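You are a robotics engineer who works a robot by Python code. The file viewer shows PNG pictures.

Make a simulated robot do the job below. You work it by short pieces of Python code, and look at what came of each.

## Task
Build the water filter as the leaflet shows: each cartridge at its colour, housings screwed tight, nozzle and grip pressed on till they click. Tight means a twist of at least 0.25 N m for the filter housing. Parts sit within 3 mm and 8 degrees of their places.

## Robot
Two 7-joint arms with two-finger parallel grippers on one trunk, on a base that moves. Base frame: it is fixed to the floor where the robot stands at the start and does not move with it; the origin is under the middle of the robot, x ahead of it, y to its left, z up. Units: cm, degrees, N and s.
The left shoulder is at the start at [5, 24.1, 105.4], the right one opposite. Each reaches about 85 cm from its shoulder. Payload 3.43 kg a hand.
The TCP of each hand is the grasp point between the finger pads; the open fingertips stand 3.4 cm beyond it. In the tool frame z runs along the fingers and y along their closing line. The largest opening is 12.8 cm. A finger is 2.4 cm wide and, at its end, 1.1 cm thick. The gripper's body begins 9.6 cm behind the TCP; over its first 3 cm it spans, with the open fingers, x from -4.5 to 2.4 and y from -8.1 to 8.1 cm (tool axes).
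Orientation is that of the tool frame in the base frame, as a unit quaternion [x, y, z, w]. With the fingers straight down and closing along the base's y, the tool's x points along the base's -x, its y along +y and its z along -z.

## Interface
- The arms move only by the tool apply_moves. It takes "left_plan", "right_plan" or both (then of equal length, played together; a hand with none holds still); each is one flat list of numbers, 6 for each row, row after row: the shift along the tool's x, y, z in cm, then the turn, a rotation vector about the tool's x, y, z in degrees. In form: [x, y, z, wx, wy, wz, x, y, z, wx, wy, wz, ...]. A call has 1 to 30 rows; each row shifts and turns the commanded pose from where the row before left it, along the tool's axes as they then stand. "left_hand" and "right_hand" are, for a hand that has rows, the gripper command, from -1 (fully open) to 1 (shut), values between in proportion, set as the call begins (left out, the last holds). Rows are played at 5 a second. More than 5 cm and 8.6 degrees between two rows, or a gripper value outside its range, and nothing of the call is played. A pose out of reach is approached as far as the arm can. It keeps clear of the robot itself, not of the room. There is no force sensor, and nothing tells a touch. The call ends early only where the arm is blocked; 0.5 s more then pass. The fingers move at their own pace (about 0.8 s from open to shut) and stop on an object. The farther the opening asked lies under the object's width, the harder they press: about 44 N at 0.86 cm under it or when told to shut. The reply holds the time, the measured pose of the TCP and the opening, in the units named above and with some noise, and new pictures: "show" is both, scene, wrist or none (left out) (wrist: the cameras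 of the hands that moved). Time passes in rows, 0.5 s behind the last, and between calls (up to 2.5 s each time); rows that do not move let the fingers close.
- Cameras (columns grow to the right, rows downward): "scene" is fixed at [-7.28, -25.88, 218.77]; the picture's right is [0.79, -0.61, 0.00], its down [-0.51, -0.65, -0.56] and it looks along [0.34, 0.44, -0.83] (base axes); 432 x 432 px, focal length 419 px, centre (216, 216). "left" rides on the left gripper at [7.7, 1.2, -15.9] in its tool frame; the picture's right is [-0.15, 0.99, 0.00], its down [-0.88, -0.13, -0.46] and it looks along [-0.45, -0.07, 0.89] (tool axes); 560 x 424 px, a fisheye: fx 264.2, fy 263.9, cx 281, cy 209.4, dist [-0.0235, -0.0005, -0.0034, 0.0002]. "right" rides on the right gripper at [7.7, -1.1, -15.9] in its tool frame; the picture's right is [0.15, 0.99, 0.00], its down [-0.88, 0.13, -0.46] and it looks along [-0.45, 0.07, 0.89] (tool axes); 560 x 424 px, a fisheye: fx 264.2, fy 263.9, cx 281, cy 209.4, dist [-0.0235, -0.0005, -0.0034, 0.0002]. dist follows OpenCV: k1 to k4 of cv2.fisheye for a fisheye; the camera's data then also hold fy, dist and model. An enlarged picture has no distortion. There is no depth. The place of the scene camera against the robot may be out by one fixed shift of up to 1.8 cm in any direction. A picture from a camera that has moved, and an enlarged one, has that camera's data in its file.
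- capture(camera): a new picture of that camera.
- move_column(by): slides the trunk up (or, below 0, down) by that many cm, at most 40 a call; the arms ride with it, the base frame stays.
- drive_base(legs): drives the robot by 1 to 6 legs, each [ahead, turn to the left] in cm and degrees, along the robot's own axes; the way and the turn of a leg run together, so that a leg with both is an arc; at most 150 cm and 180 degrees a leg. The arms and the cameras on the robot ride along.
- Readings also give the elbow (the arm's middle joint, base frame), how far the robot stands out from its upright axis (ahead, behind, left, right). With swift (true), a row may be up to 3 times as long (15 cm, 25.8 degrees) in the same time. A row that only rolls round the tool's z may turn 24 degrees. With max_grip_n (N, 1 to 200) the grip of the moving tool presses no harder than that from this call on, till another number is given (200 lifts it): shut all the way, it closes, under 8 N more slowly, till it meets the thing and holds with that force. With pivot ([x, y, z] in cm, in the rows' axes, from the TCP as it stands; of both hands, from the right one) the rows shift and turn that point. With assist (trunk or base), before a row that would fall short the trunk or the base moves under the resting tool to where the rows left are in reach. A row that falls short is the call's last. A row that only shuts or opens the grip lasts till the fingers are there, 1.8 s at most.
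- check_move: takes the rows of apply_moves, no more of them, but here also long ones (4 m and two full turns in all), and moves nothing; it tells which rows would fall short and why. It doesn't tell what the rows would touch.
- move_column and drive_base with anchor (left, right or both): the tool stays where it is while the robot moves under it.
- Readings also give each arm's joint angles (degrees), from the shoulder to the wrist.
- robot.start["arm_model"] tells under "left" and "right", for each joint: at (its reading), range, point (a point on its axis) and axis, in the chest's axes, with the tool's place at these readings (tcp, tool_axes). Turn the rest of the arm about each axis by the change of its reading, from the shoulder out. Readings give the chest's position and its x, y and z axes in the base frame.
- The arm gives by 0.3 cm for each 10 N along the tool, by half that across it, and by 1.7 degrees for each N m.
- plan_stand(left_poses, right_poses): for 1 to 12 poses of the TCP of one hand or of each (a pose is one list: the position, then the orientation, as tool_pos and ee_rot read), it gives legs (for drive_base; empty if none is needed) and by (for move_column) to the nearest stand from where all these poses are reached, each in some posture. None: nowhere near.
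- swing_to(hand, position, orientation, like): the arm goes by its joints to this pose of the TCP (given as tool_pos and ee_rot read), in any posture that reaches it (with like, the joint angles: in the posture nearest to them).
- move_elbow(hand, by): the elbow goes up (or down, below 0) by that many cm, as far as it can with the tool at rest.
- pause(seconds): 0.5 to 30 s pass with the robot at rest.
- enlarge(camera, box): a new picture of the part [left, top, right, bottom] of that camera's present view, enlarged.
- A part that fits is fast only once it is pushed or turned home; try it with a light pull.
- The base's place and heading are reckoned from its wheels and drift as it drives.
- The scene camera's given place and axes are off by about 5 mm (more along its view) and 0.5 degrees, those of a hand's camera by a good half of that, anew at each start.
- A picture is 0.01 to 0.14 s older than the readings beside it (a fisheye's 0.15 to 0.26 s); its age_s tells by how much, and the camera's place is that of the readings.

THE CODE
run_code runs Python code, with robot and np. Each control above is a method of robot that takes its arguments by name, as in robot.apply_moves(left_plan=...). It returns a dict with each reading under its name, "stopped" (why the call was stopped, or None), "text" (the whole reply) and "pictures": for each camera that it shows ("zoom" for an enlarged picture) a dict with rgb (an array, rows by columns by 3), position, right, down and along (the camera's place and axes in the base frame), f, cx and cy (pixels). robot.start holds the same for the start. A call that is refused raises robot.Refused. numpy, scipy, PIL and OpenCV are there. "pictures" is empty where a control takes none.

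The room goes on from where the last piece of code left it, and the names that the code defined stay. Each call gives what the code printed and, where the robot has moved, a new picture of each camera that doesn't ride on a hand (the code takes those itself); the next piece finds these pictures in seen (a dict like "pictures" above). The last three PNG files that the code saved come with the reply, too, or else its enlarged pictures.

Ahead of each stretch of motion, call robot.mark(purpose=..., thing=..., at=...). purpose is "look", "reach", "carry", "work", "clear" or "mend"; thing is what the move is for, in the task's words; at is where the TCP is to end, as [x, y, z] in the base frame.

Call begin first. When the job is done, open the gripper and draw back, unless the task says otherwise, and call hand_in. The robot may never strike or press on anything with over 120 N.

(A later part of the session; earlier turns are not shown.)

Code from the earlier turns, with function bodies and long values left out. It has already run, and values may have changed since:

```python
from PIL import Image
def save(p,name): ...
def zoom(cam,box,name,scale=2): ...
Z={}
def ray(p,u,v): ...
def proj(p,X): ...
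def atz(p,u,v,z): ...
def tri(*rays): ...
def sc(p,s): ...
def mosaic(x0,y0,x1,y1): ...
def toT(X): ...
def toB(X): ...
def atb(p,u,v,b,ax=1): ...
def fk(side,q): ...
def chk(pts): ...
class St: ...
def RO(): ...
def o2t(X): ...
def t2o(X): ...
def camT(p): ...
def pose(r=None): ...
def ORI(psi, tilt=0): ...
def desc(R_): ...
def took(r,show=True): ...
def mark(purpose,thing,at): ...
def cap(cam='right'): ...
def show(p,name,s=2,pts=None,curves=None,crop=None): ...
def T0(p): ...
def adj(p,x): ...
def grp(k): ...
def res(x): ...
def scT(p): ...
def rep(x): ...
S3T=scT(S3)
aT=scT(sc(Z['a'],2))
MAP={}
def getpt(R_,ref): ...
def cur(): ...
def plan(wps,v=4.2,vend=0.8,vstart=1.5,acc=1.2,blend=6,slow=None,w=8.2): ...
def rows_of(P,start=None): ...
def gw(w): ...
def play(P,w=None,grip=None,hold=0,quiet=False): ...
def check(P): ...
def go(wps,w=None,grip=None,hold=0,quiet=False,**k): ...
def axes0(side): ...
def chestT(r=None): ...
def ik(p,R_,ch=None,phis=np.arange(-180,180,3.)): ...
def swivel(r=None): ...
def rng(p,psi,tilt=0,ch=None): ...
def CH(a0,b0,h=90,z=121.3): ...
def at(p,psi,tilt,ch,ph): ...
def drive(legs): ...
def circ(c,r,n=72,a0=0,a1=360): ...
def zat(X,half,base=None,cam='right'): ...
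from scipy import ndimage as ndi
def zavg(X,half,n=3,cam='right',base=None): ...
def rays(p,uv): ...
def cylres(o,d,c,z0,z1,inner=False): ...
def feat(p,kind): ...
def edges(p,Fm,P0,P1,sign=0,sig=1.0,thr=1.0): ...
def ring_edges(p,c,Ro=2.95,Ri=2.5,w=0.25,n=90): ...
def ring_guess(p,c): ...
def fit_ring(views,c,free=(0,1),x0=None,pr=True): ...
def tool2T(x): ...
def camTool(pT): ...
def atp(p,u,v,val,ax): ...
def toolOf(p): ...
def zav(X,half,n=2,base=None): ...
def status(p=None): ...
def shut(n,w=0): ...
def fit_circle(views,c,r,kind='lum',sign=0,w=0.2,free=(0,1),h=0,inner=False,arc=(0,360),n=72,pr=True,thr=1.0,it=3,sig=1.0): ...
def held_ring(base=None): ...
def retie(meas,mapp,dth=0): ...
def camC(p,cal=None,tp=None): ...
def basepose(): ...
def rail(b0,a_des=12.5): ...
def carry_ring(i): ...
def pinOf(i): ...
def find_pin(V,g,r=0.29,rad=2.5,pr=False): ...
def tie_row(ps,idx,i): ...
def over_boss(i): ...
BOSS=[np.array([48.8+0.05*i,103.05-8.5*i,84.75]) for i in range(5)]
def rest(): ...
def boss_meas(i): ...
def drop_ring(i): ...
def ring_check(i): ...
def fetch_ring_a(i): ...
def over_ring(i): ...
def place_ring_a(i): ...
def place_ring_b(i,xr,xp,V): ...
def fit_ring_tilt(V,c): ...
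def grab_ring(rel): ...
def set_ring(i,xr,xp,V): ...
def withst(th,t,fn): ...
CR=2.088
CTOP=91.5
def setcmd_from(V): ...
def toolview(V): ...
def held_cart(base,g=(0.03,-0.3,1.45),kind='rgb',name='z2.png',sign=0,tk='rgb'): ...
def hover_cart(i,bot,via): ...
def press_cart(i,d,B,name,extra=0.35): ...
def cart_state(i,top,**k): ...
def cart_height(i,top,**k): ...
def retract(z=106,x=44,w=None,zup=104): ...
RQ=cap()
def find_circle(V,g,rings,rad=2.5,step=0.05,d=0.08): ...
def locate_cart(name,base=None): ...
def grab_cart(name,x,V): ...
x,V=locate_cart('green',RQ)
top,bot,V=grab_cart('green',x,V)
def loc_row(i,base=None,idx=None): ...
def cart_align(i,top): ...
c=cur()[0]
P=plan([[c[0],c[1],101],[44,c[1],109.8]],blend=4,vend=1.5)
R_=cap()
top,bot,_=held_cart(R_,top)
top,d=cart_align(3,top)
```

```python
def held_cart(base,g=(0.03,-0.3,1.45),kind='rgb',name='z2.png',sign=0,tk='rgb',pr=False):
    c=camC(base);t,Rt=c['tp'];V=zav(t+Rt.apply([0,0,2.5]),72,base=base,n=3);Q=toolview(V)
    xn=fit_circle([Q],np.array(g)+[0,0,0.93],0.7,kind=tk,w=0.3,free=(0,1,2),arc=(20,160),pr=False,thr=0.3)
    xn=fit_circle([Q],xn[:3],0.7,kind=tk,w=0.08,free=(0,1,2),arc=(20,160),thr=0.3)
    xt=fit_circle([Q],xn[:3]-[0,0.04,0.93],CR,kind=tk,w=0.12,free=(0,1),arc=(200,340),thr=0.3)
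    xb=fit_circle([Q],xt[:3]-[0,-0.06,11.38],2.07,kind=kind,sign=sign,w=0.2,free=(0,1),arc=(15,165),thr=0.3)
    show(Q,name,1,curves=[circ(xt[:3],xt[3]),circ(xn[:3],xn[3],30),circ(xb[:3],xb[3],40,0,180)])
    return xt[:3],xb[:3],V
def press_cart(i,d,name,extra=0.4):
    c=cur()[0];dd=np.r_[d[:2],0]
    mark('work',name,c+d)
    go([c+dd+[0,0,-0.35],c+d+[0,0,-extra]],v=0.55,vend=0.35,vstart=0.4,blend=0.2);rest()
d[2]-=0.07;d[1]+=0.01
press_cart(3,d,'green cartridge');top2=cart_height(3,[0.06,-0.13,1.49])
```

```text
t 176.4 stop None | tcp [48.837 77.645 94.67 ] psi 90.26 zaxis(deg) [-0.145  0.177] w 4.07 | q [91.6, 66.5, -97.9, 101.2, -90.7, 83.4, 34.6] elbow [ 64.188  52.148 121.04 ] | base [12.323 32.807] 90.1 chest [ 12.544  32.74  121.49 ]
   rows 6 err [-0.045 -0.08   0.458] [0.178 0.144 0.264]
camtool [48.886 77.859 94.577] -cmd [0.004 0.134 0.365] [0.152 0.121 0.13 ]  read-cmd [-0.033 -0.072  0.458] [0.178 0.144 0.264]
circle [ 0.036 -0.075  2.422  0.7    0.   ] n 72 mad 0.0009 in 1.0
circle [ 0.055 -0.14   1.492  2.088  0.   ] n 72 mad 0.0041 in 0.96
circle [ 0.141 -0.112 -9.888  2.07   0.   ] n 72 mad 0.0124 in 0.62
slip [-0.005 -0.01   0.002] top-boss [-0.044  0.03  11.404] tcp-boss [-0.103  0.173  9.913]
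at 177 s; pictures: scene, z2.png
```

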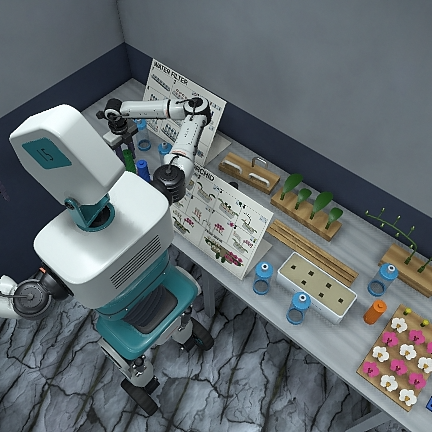

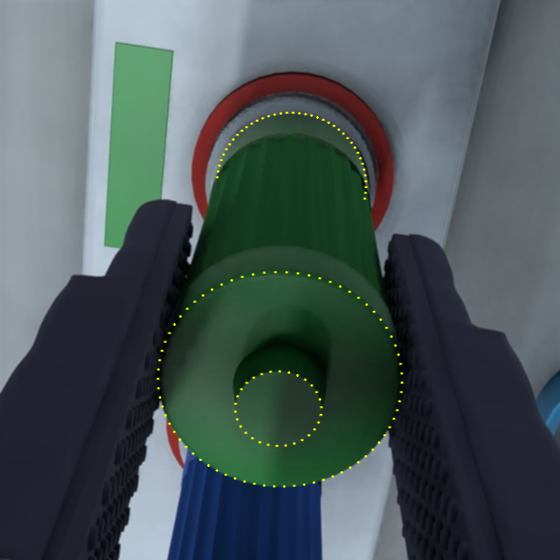

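```python
for n,(p,u,v,z) in dict(black=(aT,303,532,92.4),white=(S3T,348,334,92.4),orange=(S3T,1140,918,92.4),H1=(S3T,417,356,96.8),H2=(S3T,494,431,96.8),H5=(S3T,1173,803,96.8),H4=(S3T,907,892,96.8),H3=(scT(sc(Z['s2'],2)),360,373,96.8)).items():
    MAP[n]=atz(p,u,v,z);print(n,MAP[n])
def let_go(name,w=6.2,z=106,zup=104):
    a,b,h=basepose();mark('clear',name,[44,b+44,z]);shut(None,w=w);retract(z=z,zup=zup)
let_go('green cartridge')
mark('reach','orange cartridge',[MAP['orange'][0],MAP['orange'][1],90]);rail(MAP['orange'][1]-43.5)
RQ=cap();show(camC(RQ),'z1.png',2,pts=[MAP['orange']])
x,V=locate_cart('orange',RQ)
```

```text
black [66.615 37.655 92.4  ]
white [ 64.247 102.413  92.4  ]
orange [ 59.423 -29.063  92.4  ]
H1 [64.916 87.414 96.8  ]
H2 [61.847 69.245 96.8  ]
H5 [ 70.977 -25.111  96.8  ]
H4 [43.704 -9.271 96.8  ]
H3 [44.525  5.918 96.8  ]
t 177.6 stop None | tcp [48.895 77.776 94.3  ] psi 90.26 zaxis(deg) [-0.161  0.016] w 6.16 | q [91.2, 66.6, -98.1, 101.4, -90.9, 83.0, 34.7] elbow [ 64.539  52.167 121.13 ] | base [12.323 32.807] 90.1 chest [ 12.574  32.785 121.47 ]
   rows 1 err [0.013 0.051 0.088] [0.017 0.161 0.264]
t 179.1 stop None | tcp [ 44.111  76.837 106.13 ] psi 90.19 zaxis(deg) [-0.145  0.178] w 6.16 | q [103.0, 61.8, -91.5, 104.9, -81.6, 97.9, 43.5] elbow [ 62.927  53.884 124.98 ] | base [12.323 32.807] 90.1 chest [ 12.508  32.809 121.44 ]
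   rows 5 err [0.111 0.052 0.13 ] [0.178 0.145 0.192]
drive -105.4 0
t 184.5 stop None | tcp [ 43.639 -29.207 106.   ] psi 90.19 zaxis(deg) [-0.161  0.016] w 6.16 | q [103.0, 61.9, -91.5, 104.8, -81.5, 97.9, 43.3] elbow [ 62.411 -52.223 124.85 ] | base [ 12.375 -73.469] 90.1 chest [ 12.101 -73.167 121.45 ]
circle [ 59.371 -29.793  91.5     2.068   0.   ] n 72 mad 0.0027 in 0.97
off [-0.051 -0.729]
at 185 s; pictures: scene, z1.png, z3.png
```

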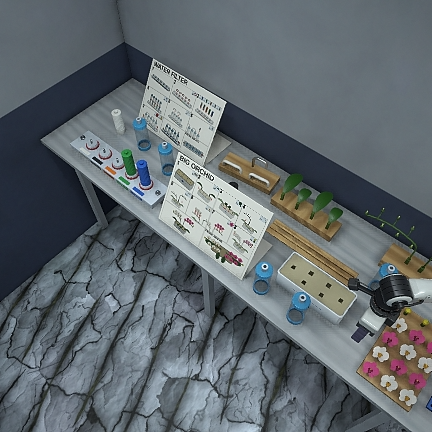

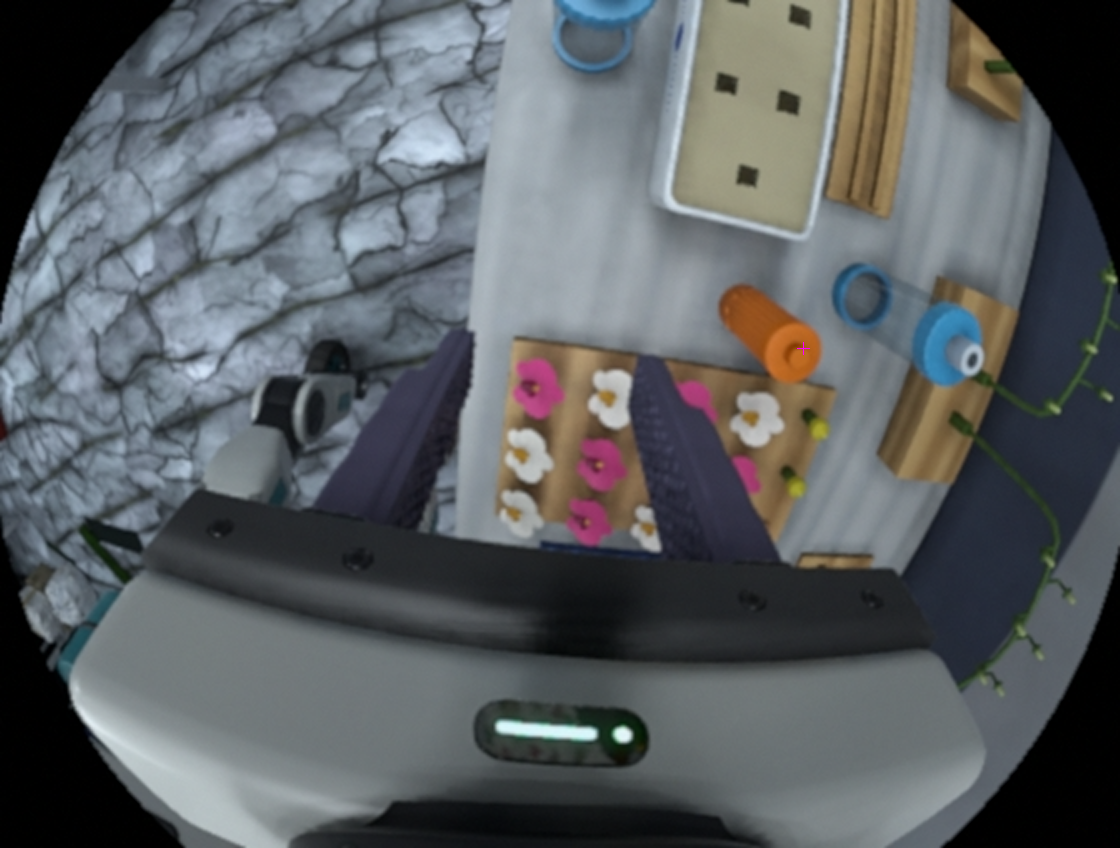

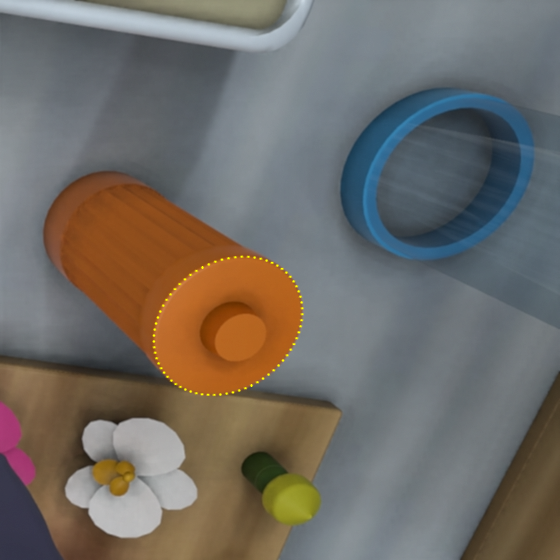

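```python
def grab_cart(name,x,V):
    setcmd_from(V);m=np.r_[MAP[name][:2],CTOP];retie(x[:3],m)
    mark('reach',name+' cartridge',[m[0],m[1],90.0])
    P=plan([[m[0],m[1],102,90,0],[m[0],m[1],90.0]],blend=5,vend=0.7,v=3.8);check(P);play(P,w=6.2);shut(40)
    return held_cart(cap(),(0.03,0,1.45))
top,bot,V=grab_cart('orange',x,V)
```

```text
9 rows: every row is in reach
t 186.8 stop None | tcp [ 59.467 -29.349  90.08 ] psi 90.19 zaxis(deg) [-0.161  0.016] w 6.16 | q [85.9, 75.4, -99.3, 91.5, -91.4, 76.7, 16.1] elbow [ 65.897 -57.924 120.56 ] | base [ 12.428 -72.781] 90.1 chest [ 12.165 -72.573 121.65 ]
   rows 9 err [ 0.044 -0.286  0.08 ] [0.017 0.161 0.192]
t 187.9 stop None | tcp [ 59.447 -29.345  90.08 ] psi 90.19 zaxis(deg) [-0.161  0.016] w 4.1 | q [85.9, 75.4, -99.3, 91.5, -91.4, 76.6, 16.2] elbow [ 65.897 -57.924 120.56 ] | base [ 12.428 -72.781] 90.1 chest [ 12.165 -72.573 121.65 ]
   rows 1 err [ 0.025 -0.282  0.08 ] [0.017 0.161 0.192]
circle [ 0.052 -0.17   2.276  0.7    0.   ] n 72 mad 0.0008 in 1.0
circle [ 0.057 -0.231  1.346  2.088  0.   ] n 72 mad 0.003 in 1.0
circle [  0.061  -0.184 -10.034   2.07    0.   ] n 72 mad 0.0064 in 0.93
at 188 s; pictures: scene, z2.png
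```

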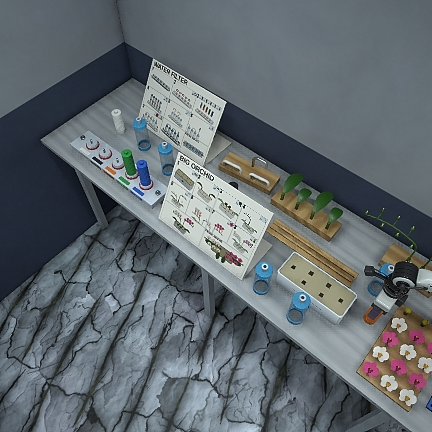

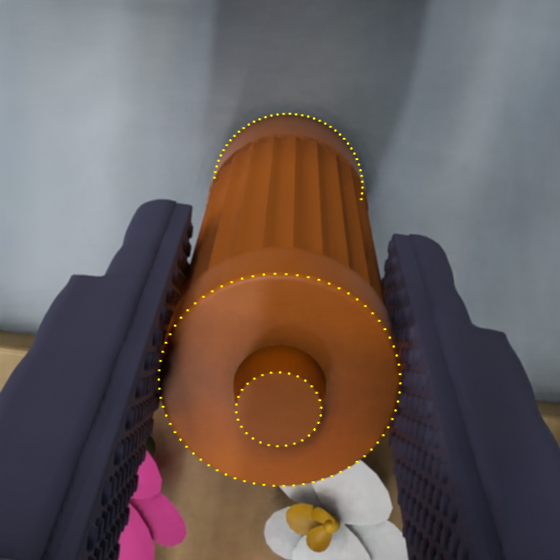

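```python
mark('carry','orange cartridge',[48.9,86,94.5])
c=cur()[0];a,b,h=basepose();P=plan([[c[0],c[1],100],[44,b+44,110]],blend=7,vend=1.5);check(P);play(P)
rail(BOSS[2][1]-44.3)
R_=cap();top,bot,_=held_cart(R_,top);loc_row(2,R_)
hover_cart(2,bot,[]);top,d=cart_align(2,top);print(d)
```

```text
8 rows: every row is in reach
t 190.0 stop None | tcp [ 43.971 -28.7   110.12 ] psi 90.19 zaxis(deg) [-0.072  0.089] w 4.1 | q [105.7, 60.9, -87.8, 102.2, -79.0, 103.7, 42.7] elbow [ 62.461 -50.962 125.99 ] | base [ 12.428 -72.781] 90.1 chest [ 12.165 -72.573 121.56 ]
   rows 8 err [-0.029 -0.127  0.12 ] [0.089 0.072 0.192]
drive 114.3 0
t 195.9 stop None | tcp [ 43.942  85.735 110.   ] psi 90.26 zaxis(deg) [-0.145  0.177] w 4.1 | q [105.7, 61.0, -87.8, 102.2, -79.0, 103.7, 42.6] elbow [ 62.648  63.091 125.89 ] | base [11.868 41.754] 90.4 chest [ 12.086  41.77  121.38 ]
circle [ 0.053 -0.168  2.273  0.7    0.   ] n 72 mad 0.0006 in 1.0
circle [ 0.063 -0.234  1.343  2.088  0.   ] n 72 mad 0.004 in 1.0
circle [  0.069  -0.19  -10.037   2.07    0.   ] n 72 mad 0.0065 in 0.89
off [-0.35 -0.65]
[[48.439 93.89  86.62   0.3    0.   ]
 [48.494 85.413 86.62   0.301  0.   ]]
spacing 8.477166449712918 dth 0.033064561307765
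6 rows: every row is in reach
t 197.6 stop None | tcp [48.895 86.226 97.41 ] psi 90.23 zaxis(deg) [-0.072  0.089] w 4.1 | q [91.4, 68.8, -92.6, 104.4, -89.9, 88.5, 35.4] elbow [ 64.866  60.873 121.79 ] | base [12.245 42.443] 90.3 chest [ 12.489  42.535 121.5  ]
   rows 6 err [ 0.064 -0.014 -0.047] [0.089 0.072 0.231]
circle [ 0.053 -0.172  2.264  0.7    0.   ] n 72 mad 0.0009 in 1.0
circle [ 0.057 -0.244  1.334  2.088  0.   ] n 72 mad 0.0043 in 0.99
circle [  0.071  -0.184 -10.046   2.07    0.   ] n 72 mad 0.0056 in 0.94
circle [48.975 94.608 86.62   0.293  0.   ] n 72 mad 0.0051 in 1.0
circle [49.001 94.621 84.654  2.218  0.   ] n 72 mad 0.002 in 1.0
circle [49.049 86.112 84.654  2.218  0.   ] n 67 mad 0.0041 in 1.0
cart bottom [49.03  85.99  87.425] target [0.022 0.131] [0.019 0.122]
[ 0.019  0.122 -2.771]
at 198 s; pictures: scene, z3.png, z2.png, z1.png
```

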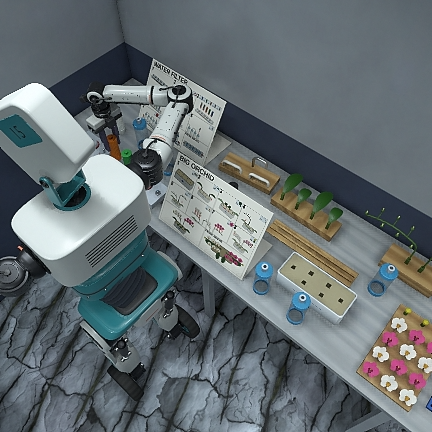

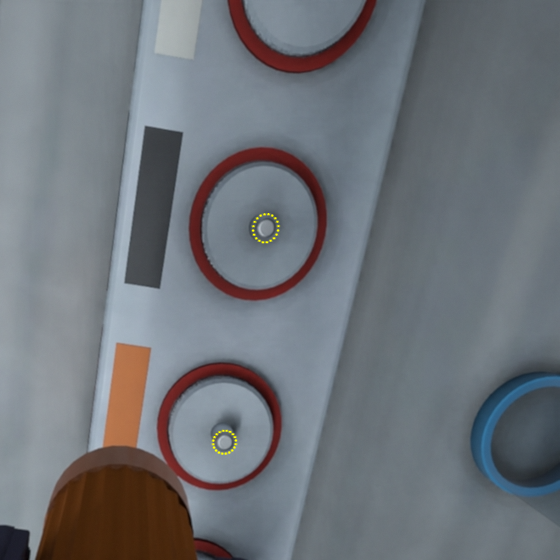

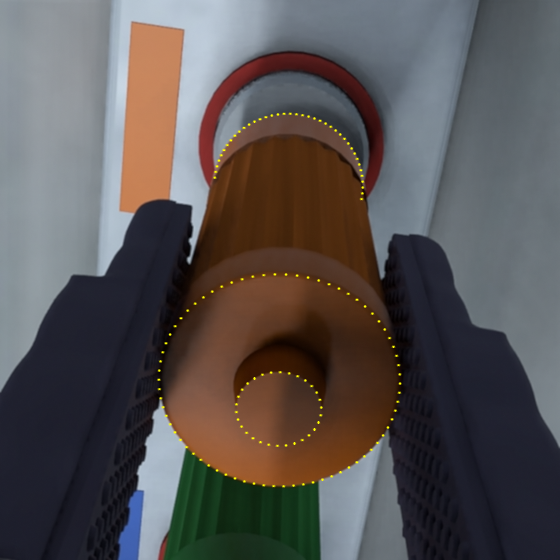

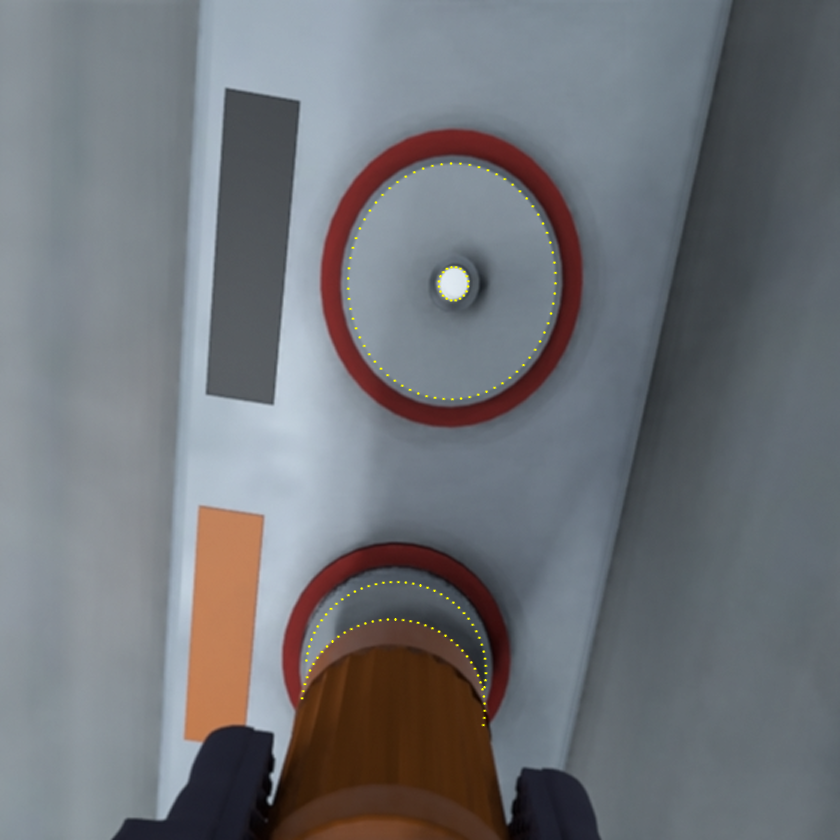

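```python
press_cart(2,d,'orange cartridge');top2=cart_height(2,top)
```

```text
t 199.5 stop None | tcp [49.015 86.457 94.66 ] psi 90.23 zaxis(deg) [-0.056  0.25 ] w 4.1 | q [89.5, 68.2, -95.6, 103.5, -91.7, 84.0, 35.2] elbow [ 64.63   60.678 121.3  ] | base [12.245 42.443] 90.3 chest [ 12.583  42.444 121.64 ]
   rows 6 err [0.165 0.094 0.374] [0.25  0.055 0.231]
camtool [48.85  86.48  94.715] -cmd [-0.     0.118  0.43 ] [0.253 0.032 0.027]  read-cmd [0.167 0.104 0.374] [0.178 0.144 0.231]
circle [ 0.053 -0.172  2.262  0.7    0.   ] n 72 mad 0.0008 in 1.0
circle [ 0.055 -0.247  1.332  2.088  0.   ] n 72 mad 0.0037 in 0.96
circle [  0.06   -0.141 -10.048   2.07    0.   ] n 72 mad 0.0248 in 0.54
slip [-0.002 -0.003 -0.002] top-boss [-0.006 -0.018 11.341] tcp-boss [-0.062  0.234 10.01 ]
at 200 s; pictures: scene, z2.png
```

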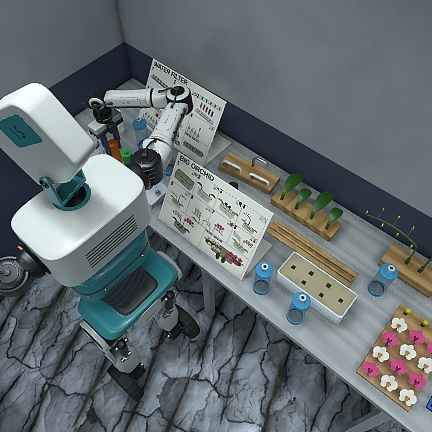

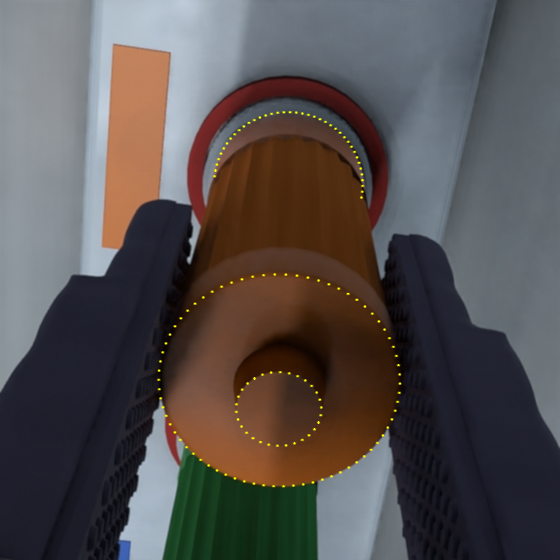

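```python
a,b,h=basepose();mark('clear','orange cartridge',[67,b+43,105]);shut(None,w=6.2)
c=cur()[0];P=plan([[c[0],c[1],104.5],[67.2,b+43,105.5]],blend=3,vend=1.2);check(P);play(P)
mark('reach','black cartridge',[MAP['black'][0],MAP['black'][1],90]);rail(MAP['black'][1]-43)
RQ=cap();show(camC(RQ),'z1.png',2,pts=[MAP['black']])
x,V=locate_cart('black',RQ)
```

```text
t 200.7 stop None | tcp [48.887 86.432 94.34 ] psi 90.23 zaxis(deg) [-0.145  0.178] w 6.14 | q [89.2, 68.2, -95.8, 103.5, -91.9, 83.6, 35.3] elbow [ 64.495  60.859 121.15 ] | base [12.245 42.443] 90.3 chest [ 12.599  42.471 121.61 ]
   rows 1 err [0.037 0.07  0.054] [0.178 0.144 0.231]
9 rows: every row is in reach
t 202.9 stop None | tcp [ 67.182  85.432 105.54 ] psi 90.32 zaxis(deg) [-0.234  0.105] w 6.14 | q [102.3, 77.9, -90.9, 80.1, -89.2, 101.2, 2.1] elbow [ 66.739  56.025 123.29 ] | base [12.245 42.443] 90.3 chest [ 12.53   42.435 121.55 ]
   rows 9 err [-0.018 -0.032  0.04 ] [0.106 0.233 0.32 ]
drive -47.8 0
t 205.6 stop None | tcp [ 67.165  37.809 105.59 ] psi 90.64 zaxis(deg) [0.048 0.484] w 6.14 | q [102.2, 78.0, -90.9, 80.4, -89.3, 101.0, 2.3] elbow [ 66.764   8.649 123.18 ] | base [12.85  -5.187] 90.2 chest [ 12.685  -5.245 121.49 ]
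circle [66.617 36.926 91.5    2.095  0.   ] n 72 mad 0.0033 in 0.97
off [ 0.002 -0.729]
at 206 s; pictures: scene, z1.png, z3.png
```

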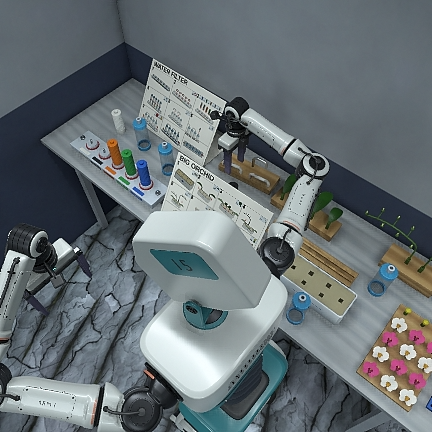

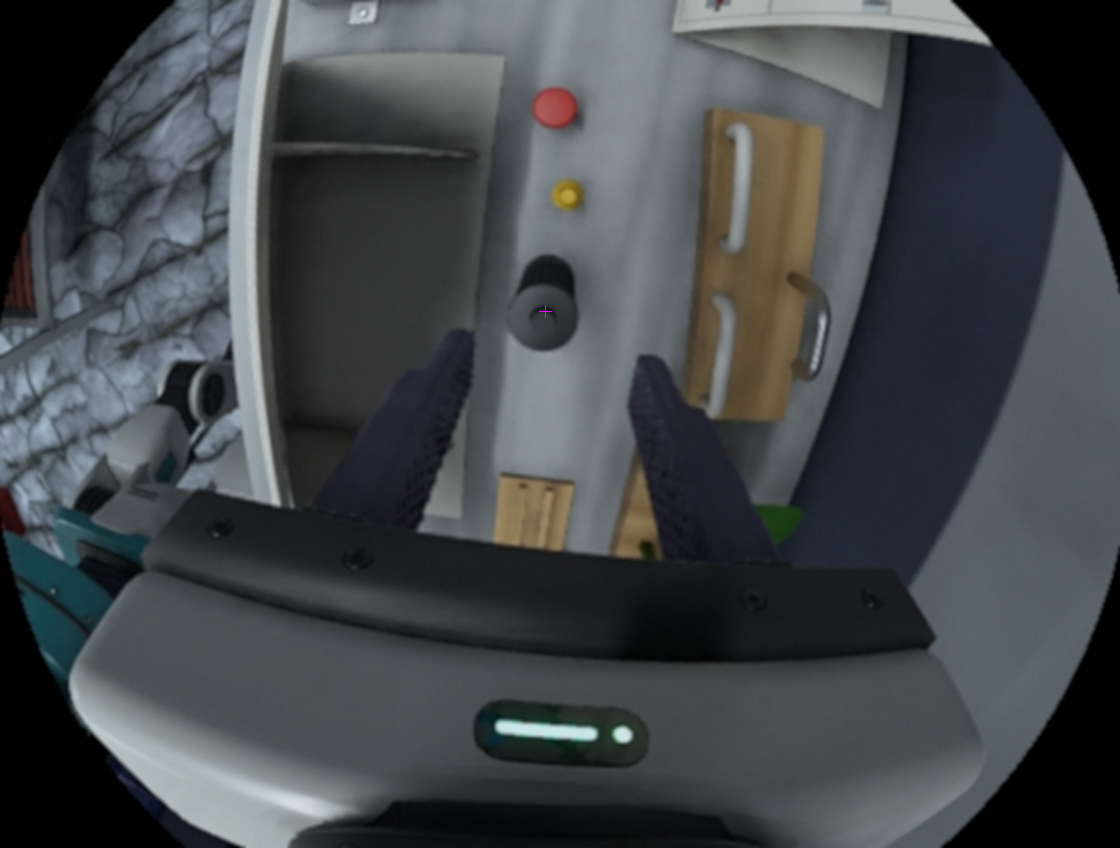

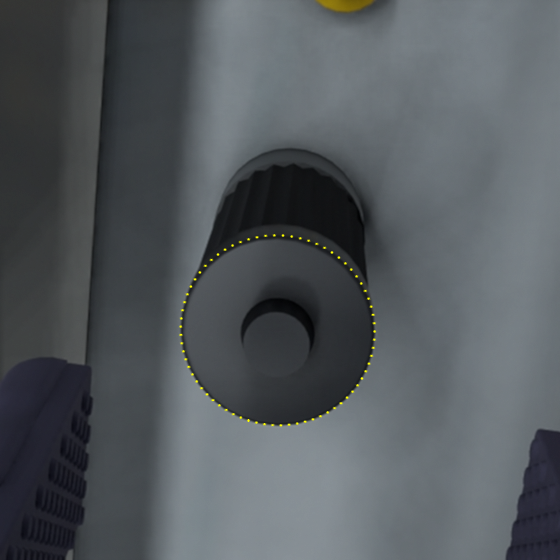

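```python
VN2=zav([66,48.5,82],40,base=RQ,n=2);VT2=zav([81,41,84],84,base=RQ,n=2)
top,bot,V=grab_cart('black',x,V)
VN2=camC(VN2);VT2=camC(VT2)
R_=cap();VN3=zav([66,48.5,82],52,base=R_,n=2);VT3=zav([81,40,85],95,base=R_,n=2)
Image.fromarray(np.hstack([VN2['rgb'],VN3['rgb']])).save('z1.png');Image.fromarray(np.hstack([VT2['rgb'],VT3['rgb']])).resize((1680,840),Image.LANCZOS).save('z3.png')
```

```text
6 rows: every row is in reach
t 207.2 stop None | tcp [66.538 37.749 89.87 ] psi 90.07 zaxis(deg) [0. 0.] w 6.14 | q [84.0, 79.4, -97.3, 83.4, -89.6, 76.8, 4.3] elbow [ 66.784   8.556 120.48 ] | base [12.841 -4.447] 90.2 chest [ 12.65   -4.529 121.51 ]
   rows 6 err [-0.077  0.094 -0.13 ] [-0.    0.    0.07]
t 208.4 stop None | tcp [66.536 37.739 89.87 ] psi 90.07 zaxis(deg) [0.089 0.072] w 4.07 | q [84.0, 79.4, -97.3, 83.5, -89.7, 76.8, 4.4] elbow [ 66.784   8.556 120.48 ] | base [12.841 -4.447] 90.2 chest [ 12.65   -4.529 121.51 ]
   rows 1 err [-0.079  0.084 -0.13 ] [ 0.072 -0.089  0.07 ]
circle [-0.727  6.99  15.85   0.7    0.   ] n 0 mad nan in nan
circle [-0.727  6.95  14.92   2.088  0.   ] n 0 mad nan in nan
circle [-0.727  7.01   3.54   2.07   0.   ] n 0 mad nan in nan
at 208 s; pictures: scene, z2.png, z1.png, z3.png
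```

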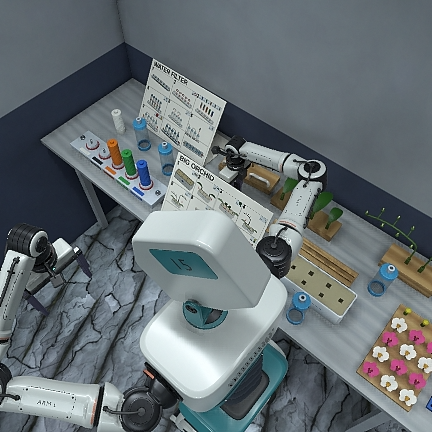

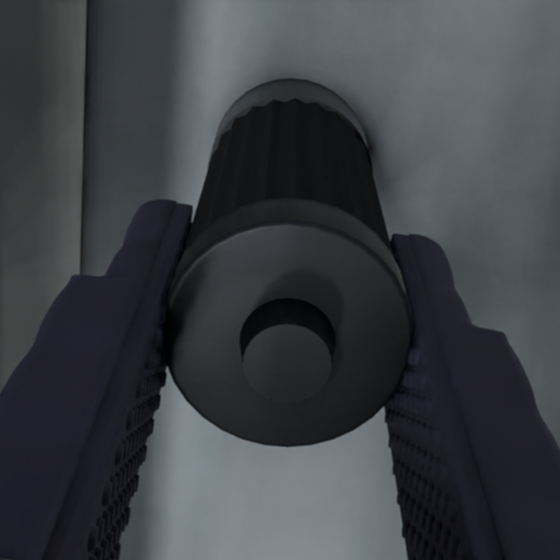

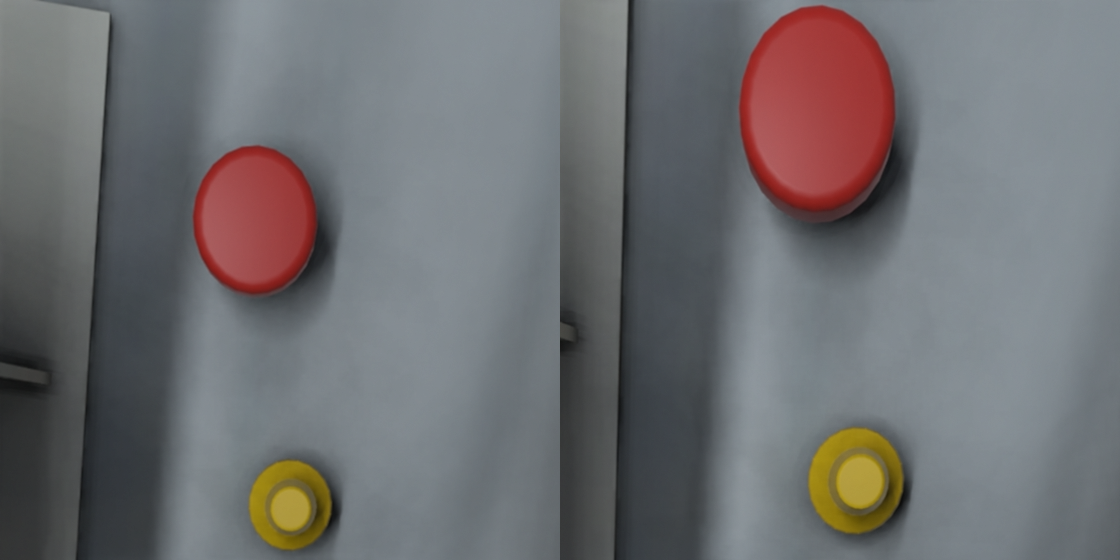

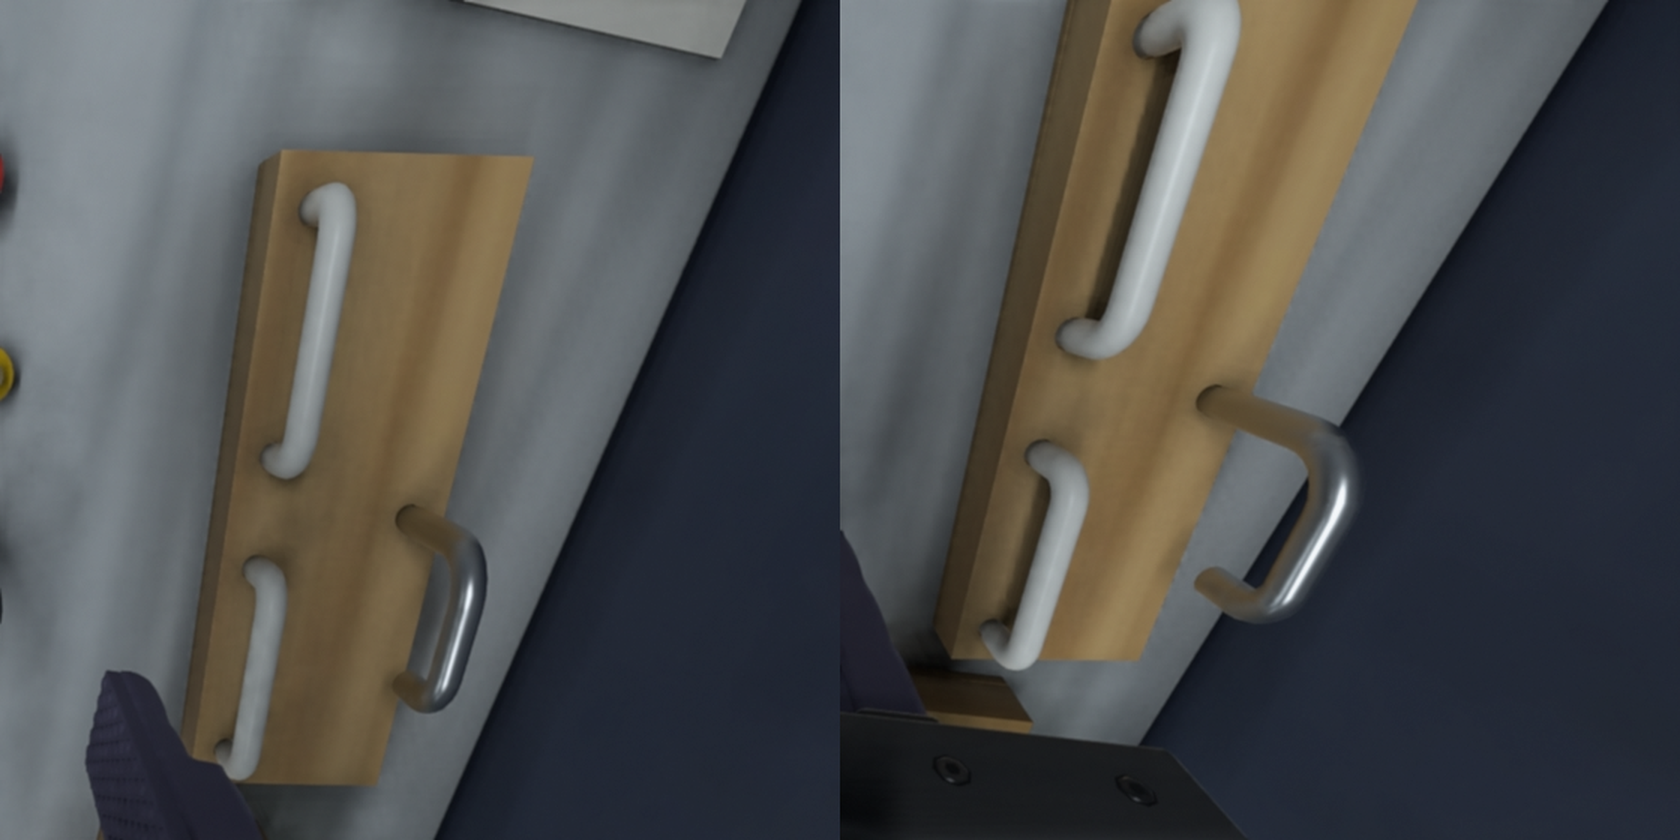

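```python
def guess_held(base):
    c=camC(base);t,Rt=c['tp'];V=zav(t+Rt.apply([0,0,2.5]),72,base=base,n=2);Q=toolview(V)
    return find_circle(Q,[0.05,0,1.5],[(0,CR,(200,340)),(0.93,0.7,(20,160))],rad=1.0,step=0.04)
R_=cap();g=guess_held(R_);print(g);top,bot,V=held_cart(R_,g)
```

```text
[0.05 0.76 1.5 ]
circle [0.062 0.774 2.445 0.7   0.   ] n 72 mad 0.001 in 1.0
circle [0.055 0.736 1.515 2.088 0.   ] n 72 mad 0.0026 in 0.96
circle [-0.017  0.785 -9.865  2.07   0.   ] n 72 mad 0.0068 in 0.88
at 208 s; pictures: z2.png
```

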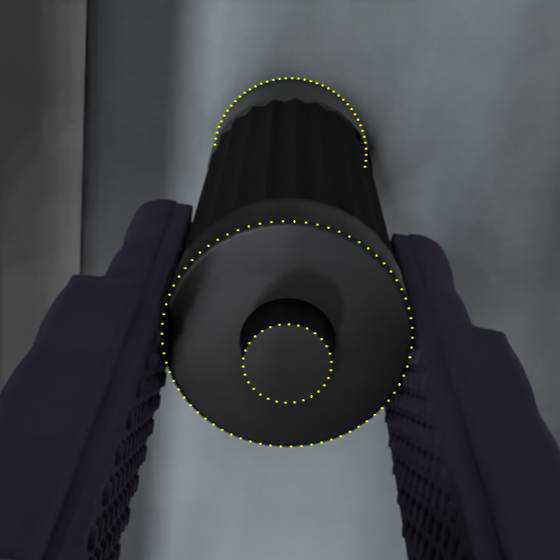

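```python
t,Rt=V['tp'];retie(t+[top[0],top[1],0],np.r_[MAP['black'][:2],0]);VN3=camC(VN3);VT3=camC(VT3)
mark('carry','black cartridge',[48.85,93.8,94.5])
c=cur()[0];P=plan([[c[0],c[1],101],[66.6,c[1]+1,109.9]],blend=5,vend=1.5);check(P);play(P)
rail(BOSS[1][1]-45);rest()
R_=cap();top,bot,_=held_cart(R_,top);loc_row(1,R_)
hover_cart(1,bot,[]);top,d=cart_align(1,top);print(d)
```

```text
7 rows: every row is in reach
t 210.4 stop None | tcp [ 66.678  37.848 109.87 ] psi 90.07 zaxis(deg) [ 0.161 -0.017] w 4.07 | q [104.8, 75.6, -86.6, 78.5, -90.0, 108.2, 3.3] elbow [ 65.987   8.913 123.96 ] | base [12.801 -5.301] 90.2 chest [ 12.634  -5.266 121.59 ]
   rows 7 err [ 0.078  0.047 -0.03 ] [-0.017 -0.161  0.07 ]
drive 54.8 0
t 213.6 stop None | tcp [ 66.376  92.323 109.74 ] psi 90.07 zaxis(deg) [0.089 0.072] w 4.07 | q [104.7, 75.7, -86.6, 78.6, -90.0, 108.1, 3.3] elbow [ 65.972  63.491 124.16 ] | base [12.533 49.044] 90.5 chest [ 12.373  48.965 121.6  ]
circle [0.063 0.766 2.425 0.7   0.   ] n 72 mad 0.0009 in 1.0
circle [0.054 0.721 1.495 2.088 0.   ] n 72 mad 0.0029 in 0.99
circle [-0.017  0.778 -9.885  2.07   0.   ] n 72 mad 0.0058 in 0.82
off [-0.05  0.05]
[[ 48.796 102.996  86.62    0.307   0.   ]
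 [ 48.872  94.532  86.62    0.3     0.   ]]
spacing 8.46388717247749 dth 0.1780148231092555
9 rows: every row is in reach
t 216.8 stop None | tcp [48.869 93.661 97.17 ] psi 89.89 zaxis(deg) [ 0.161 -0.017] w 4.07 | q [88.8, 68.1, -90.3, 102.6, -90.7, 88.9, 34.9] elbow [ 64.195  67.909 121.33 ] | base [12.37  49.226] 90.4 chest [ 12.222  49.298 121.61 ]
   rows 9 err [ 0.002 -0.111 -0.135] [-0.017 -0.161 -0.108]
circle [0.06  0.787 2.466 0.7   0.   ] n 72 mad 0.0007 in 1.0
circle [0.054 0.755 1.536 2.088 0.   ] n 72 mad 0.007 in 0.76
circle [-0.009  0.794 -9.844  2.07   0.   ] n 72 mad 0.0089 in 0.78
circle [ 48.718 102.981  86.62    0.294   0.   ] n 72 mad 0.0063 in 1.0
circle [ 48.739 102.996  84.696   2.218   0.   ] n 71 mad 0.002 in 1.0
circle [48.797 94.488 84.696  2.218  0.   ] n 69 mad 0.0065 in 0.91
cart bottom [48.875 94.527 87.425] target [-0.086 -0.031] [-0.078 -0.039]
[-0.078 -0.039 -2.728]
at 217 s; pictures: scene, z3.png, z2.png, z1.png
```

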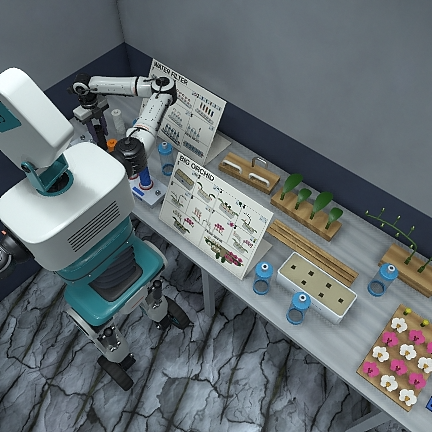

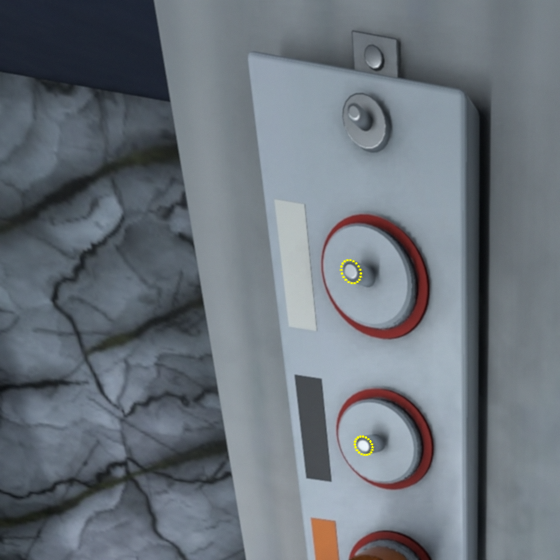

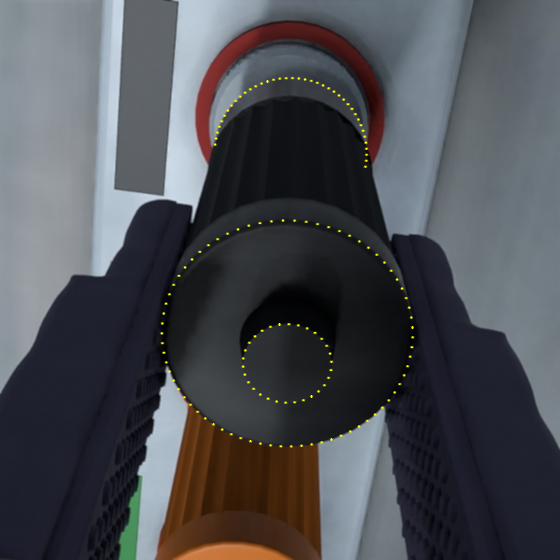

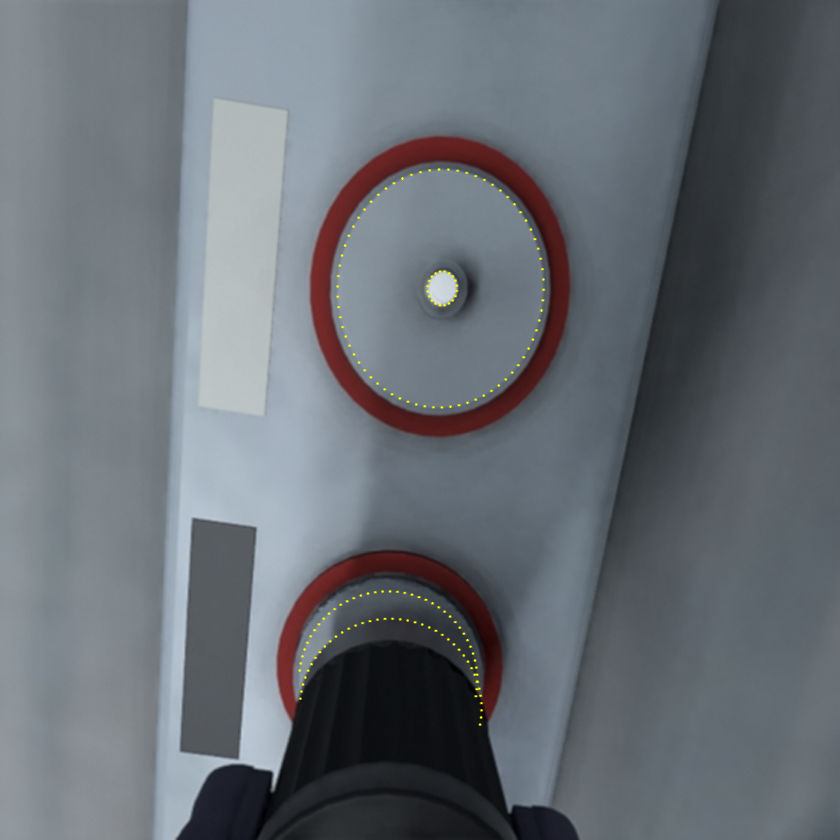

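```python
press_cart(1,d,'black cartridge');top2=cart_height(1,top)
R_=cap();show(camC(R_),'z1.png',2,pts=[MAP['white'],MAP['H1']]);x,V=locate_cart('white',R_)
```

```text
t 218.9 stop None | tcp [48.851 93.675 94.58 ] psi 89.89 zaxis(deg) [0.267 0.216] w 4.07 | q [85.7, 67.8, -91.3, 102.5, -93.0, 85.3, 35.2] elbow [ 64.47   68.239 120.49 ] | base [12.37  49.226] 90.4 chest [ 12.195  49.222 121.84 ]
   rows 6 err [ 0.062 -0.058  0.403] [ 0.216 -0.267 -0.108]
camtool [48.718 93.742 94.502] -cmd [-0.071  0.008  0.326] [ 0.042 -0.408 -0.137]  read-cmd [ 0.064 -0.049  0.403] [ 0.055 -0.25  -0.108]
circle [0.059 0.788 2.466 0.7   0.   ] n 72 mad 0.0007 in 1.0
circle [0.052 0.752 1.536 2.088 0.   ] n 72 mad 0.004 in 0.88
circle [-0.013  0.793 -9.844  2.07   0.   ] n 72 mad 0.0076 in 0.9
slip [-0.001 -0.003  0.001] top-boss [-0.006 -0.079 11.416] tcp-boss [-0.049 -0.83   9.879]
circle [ 64.305 102.776  91.5     2.09    0.   ] n 72 mad 0.0046 in 0.96
off [0.058 0.363]
at 219 s; pictures: scene, z2.png, z1.png, z3.png
```

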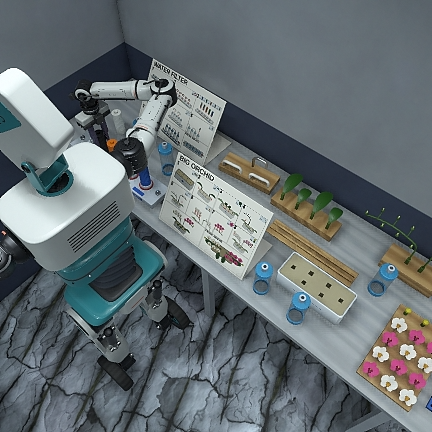

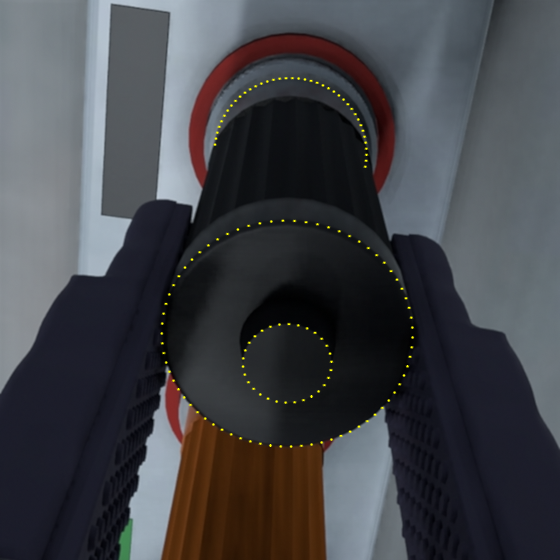

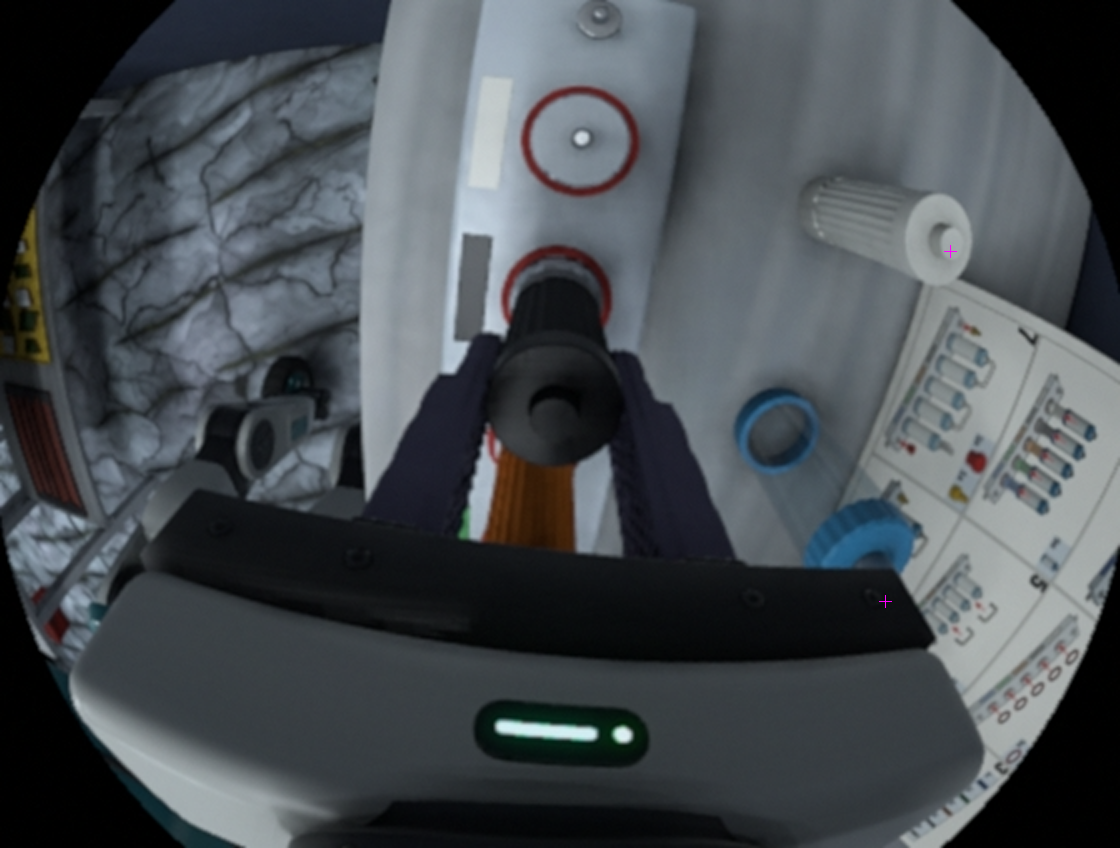

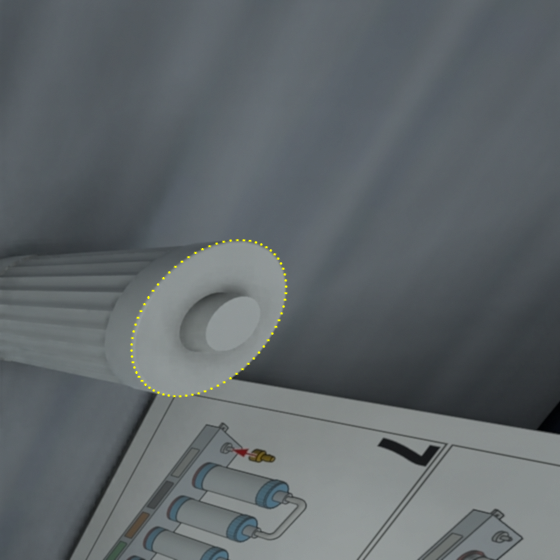

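```python
Vs=zav([48.8,106.5,85],60,base=R_,n=2);xs1=fit_circle([Vs],[48.75,103,84.7],2.218,w=0.12,free=(0,1,2))
gs=find_circle(Vs,[48.75,109.8,83.75],[(0,1.05,(0,340))],rad=0.7);xs0=fit_circle([Vs],gs,1.05,w=0.1,free=(0,1,3));print('stud-boss',xs0[:3]-xs1[:3]);show(Vs,'z1.png',1.5,curves=[circ(xs0[:3],xs0[3],30)])
m=x[:3].copy();c=cur()[0]
mark('clear','black cartridge',[c[0],c[1],102]);shut(None,w=6.2)
mark('reach','white cartridge',[m[0],m[1],90])
P=plan([[c[0],c[1],103.5],[m[0],m[1],102.5],[m[0],m[1],90]],blend=[3,5],vend=0.7,v=3.8);check(P);play(P);shut(40)
R_=cap();g=guess_held(R_);print(g);top,bot,V=held_cart(R_,g)
```

```text
circle [ 48.687 102.922  85.565   2.218   0.   ] n 72 mad 0.0157 in 0.68
circle [ 48.646 109.833  83.75    1.071   0.   ] n 72 mad 0.006 in 0.92
stud-boss [-0.041  6.91  -1.815]
t 220.2 stop None | tcp [48.899 93.563 94.12 ] psi 89.73 zaxis(deg) [-0.124 -0.394] w 6.17 | q [85.4, 67.8, -91.5, 102.3, -92.7, 85.0, 34.9] elbow [ 64.306  68.284 120.52 ] | base [12.37  49.226] 90.4 chest [ 12.235  49.265 121.81 ]
   rows 1 err [ 0.11  -0.171 -0.057] [-0.394  0.123 -0.269]
12 rows: every row is in reach
t 223.0 stop None | tcp [ 64.447 102.466  90.1  ] psi 89.73 zaxis(deg) [-0.268 -0.216] w 6.17 | q [82.1, 56.3, -92.8, 53.2, -87.9, 80.1, -2.8] elbow [ 61.006  72.802 118.53 ] | base [12.37  49.226] 90.4 chest [ 12.242  49.396 121.47 ]
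   rows 12 err [ 0.142 -0.31   0.1  ] [-0.216  0.267 -0.269]
t 224.1 stop None | tcp [ 64.44  102.478  90.07 ] psi 89.73 zaxis(deg) [-0.196 -0.305] w 4.11 | q [82.1, 56.3, -92.7, 53.3, -87.9, 80.0, -2.8] elbow [ 61.006  72.802 118.53 ] | base [12.37  49.226] 90.4 chest [ 12.252  49.394 121.47 ]
   rows 1 err [ 0.135 -0.298  0.07 ] [-0.305  0.195 -0.269]
[0.09 0.08 1.5 ]
circle [0.072 0.061 2.323 0.7   0.   ] n 72 mad 0.0009 in 1.0
circle [ 0.062 -0.     1.393  2.088  0.   ] n 72 mad 0.0038 in 0.99
circle [ 0.021  0.067 -9.987  2.07   0.   ] n 72 mad 0.0086 in 0.9
at 224 s; pictures: scene, z1.png, z2.png
```

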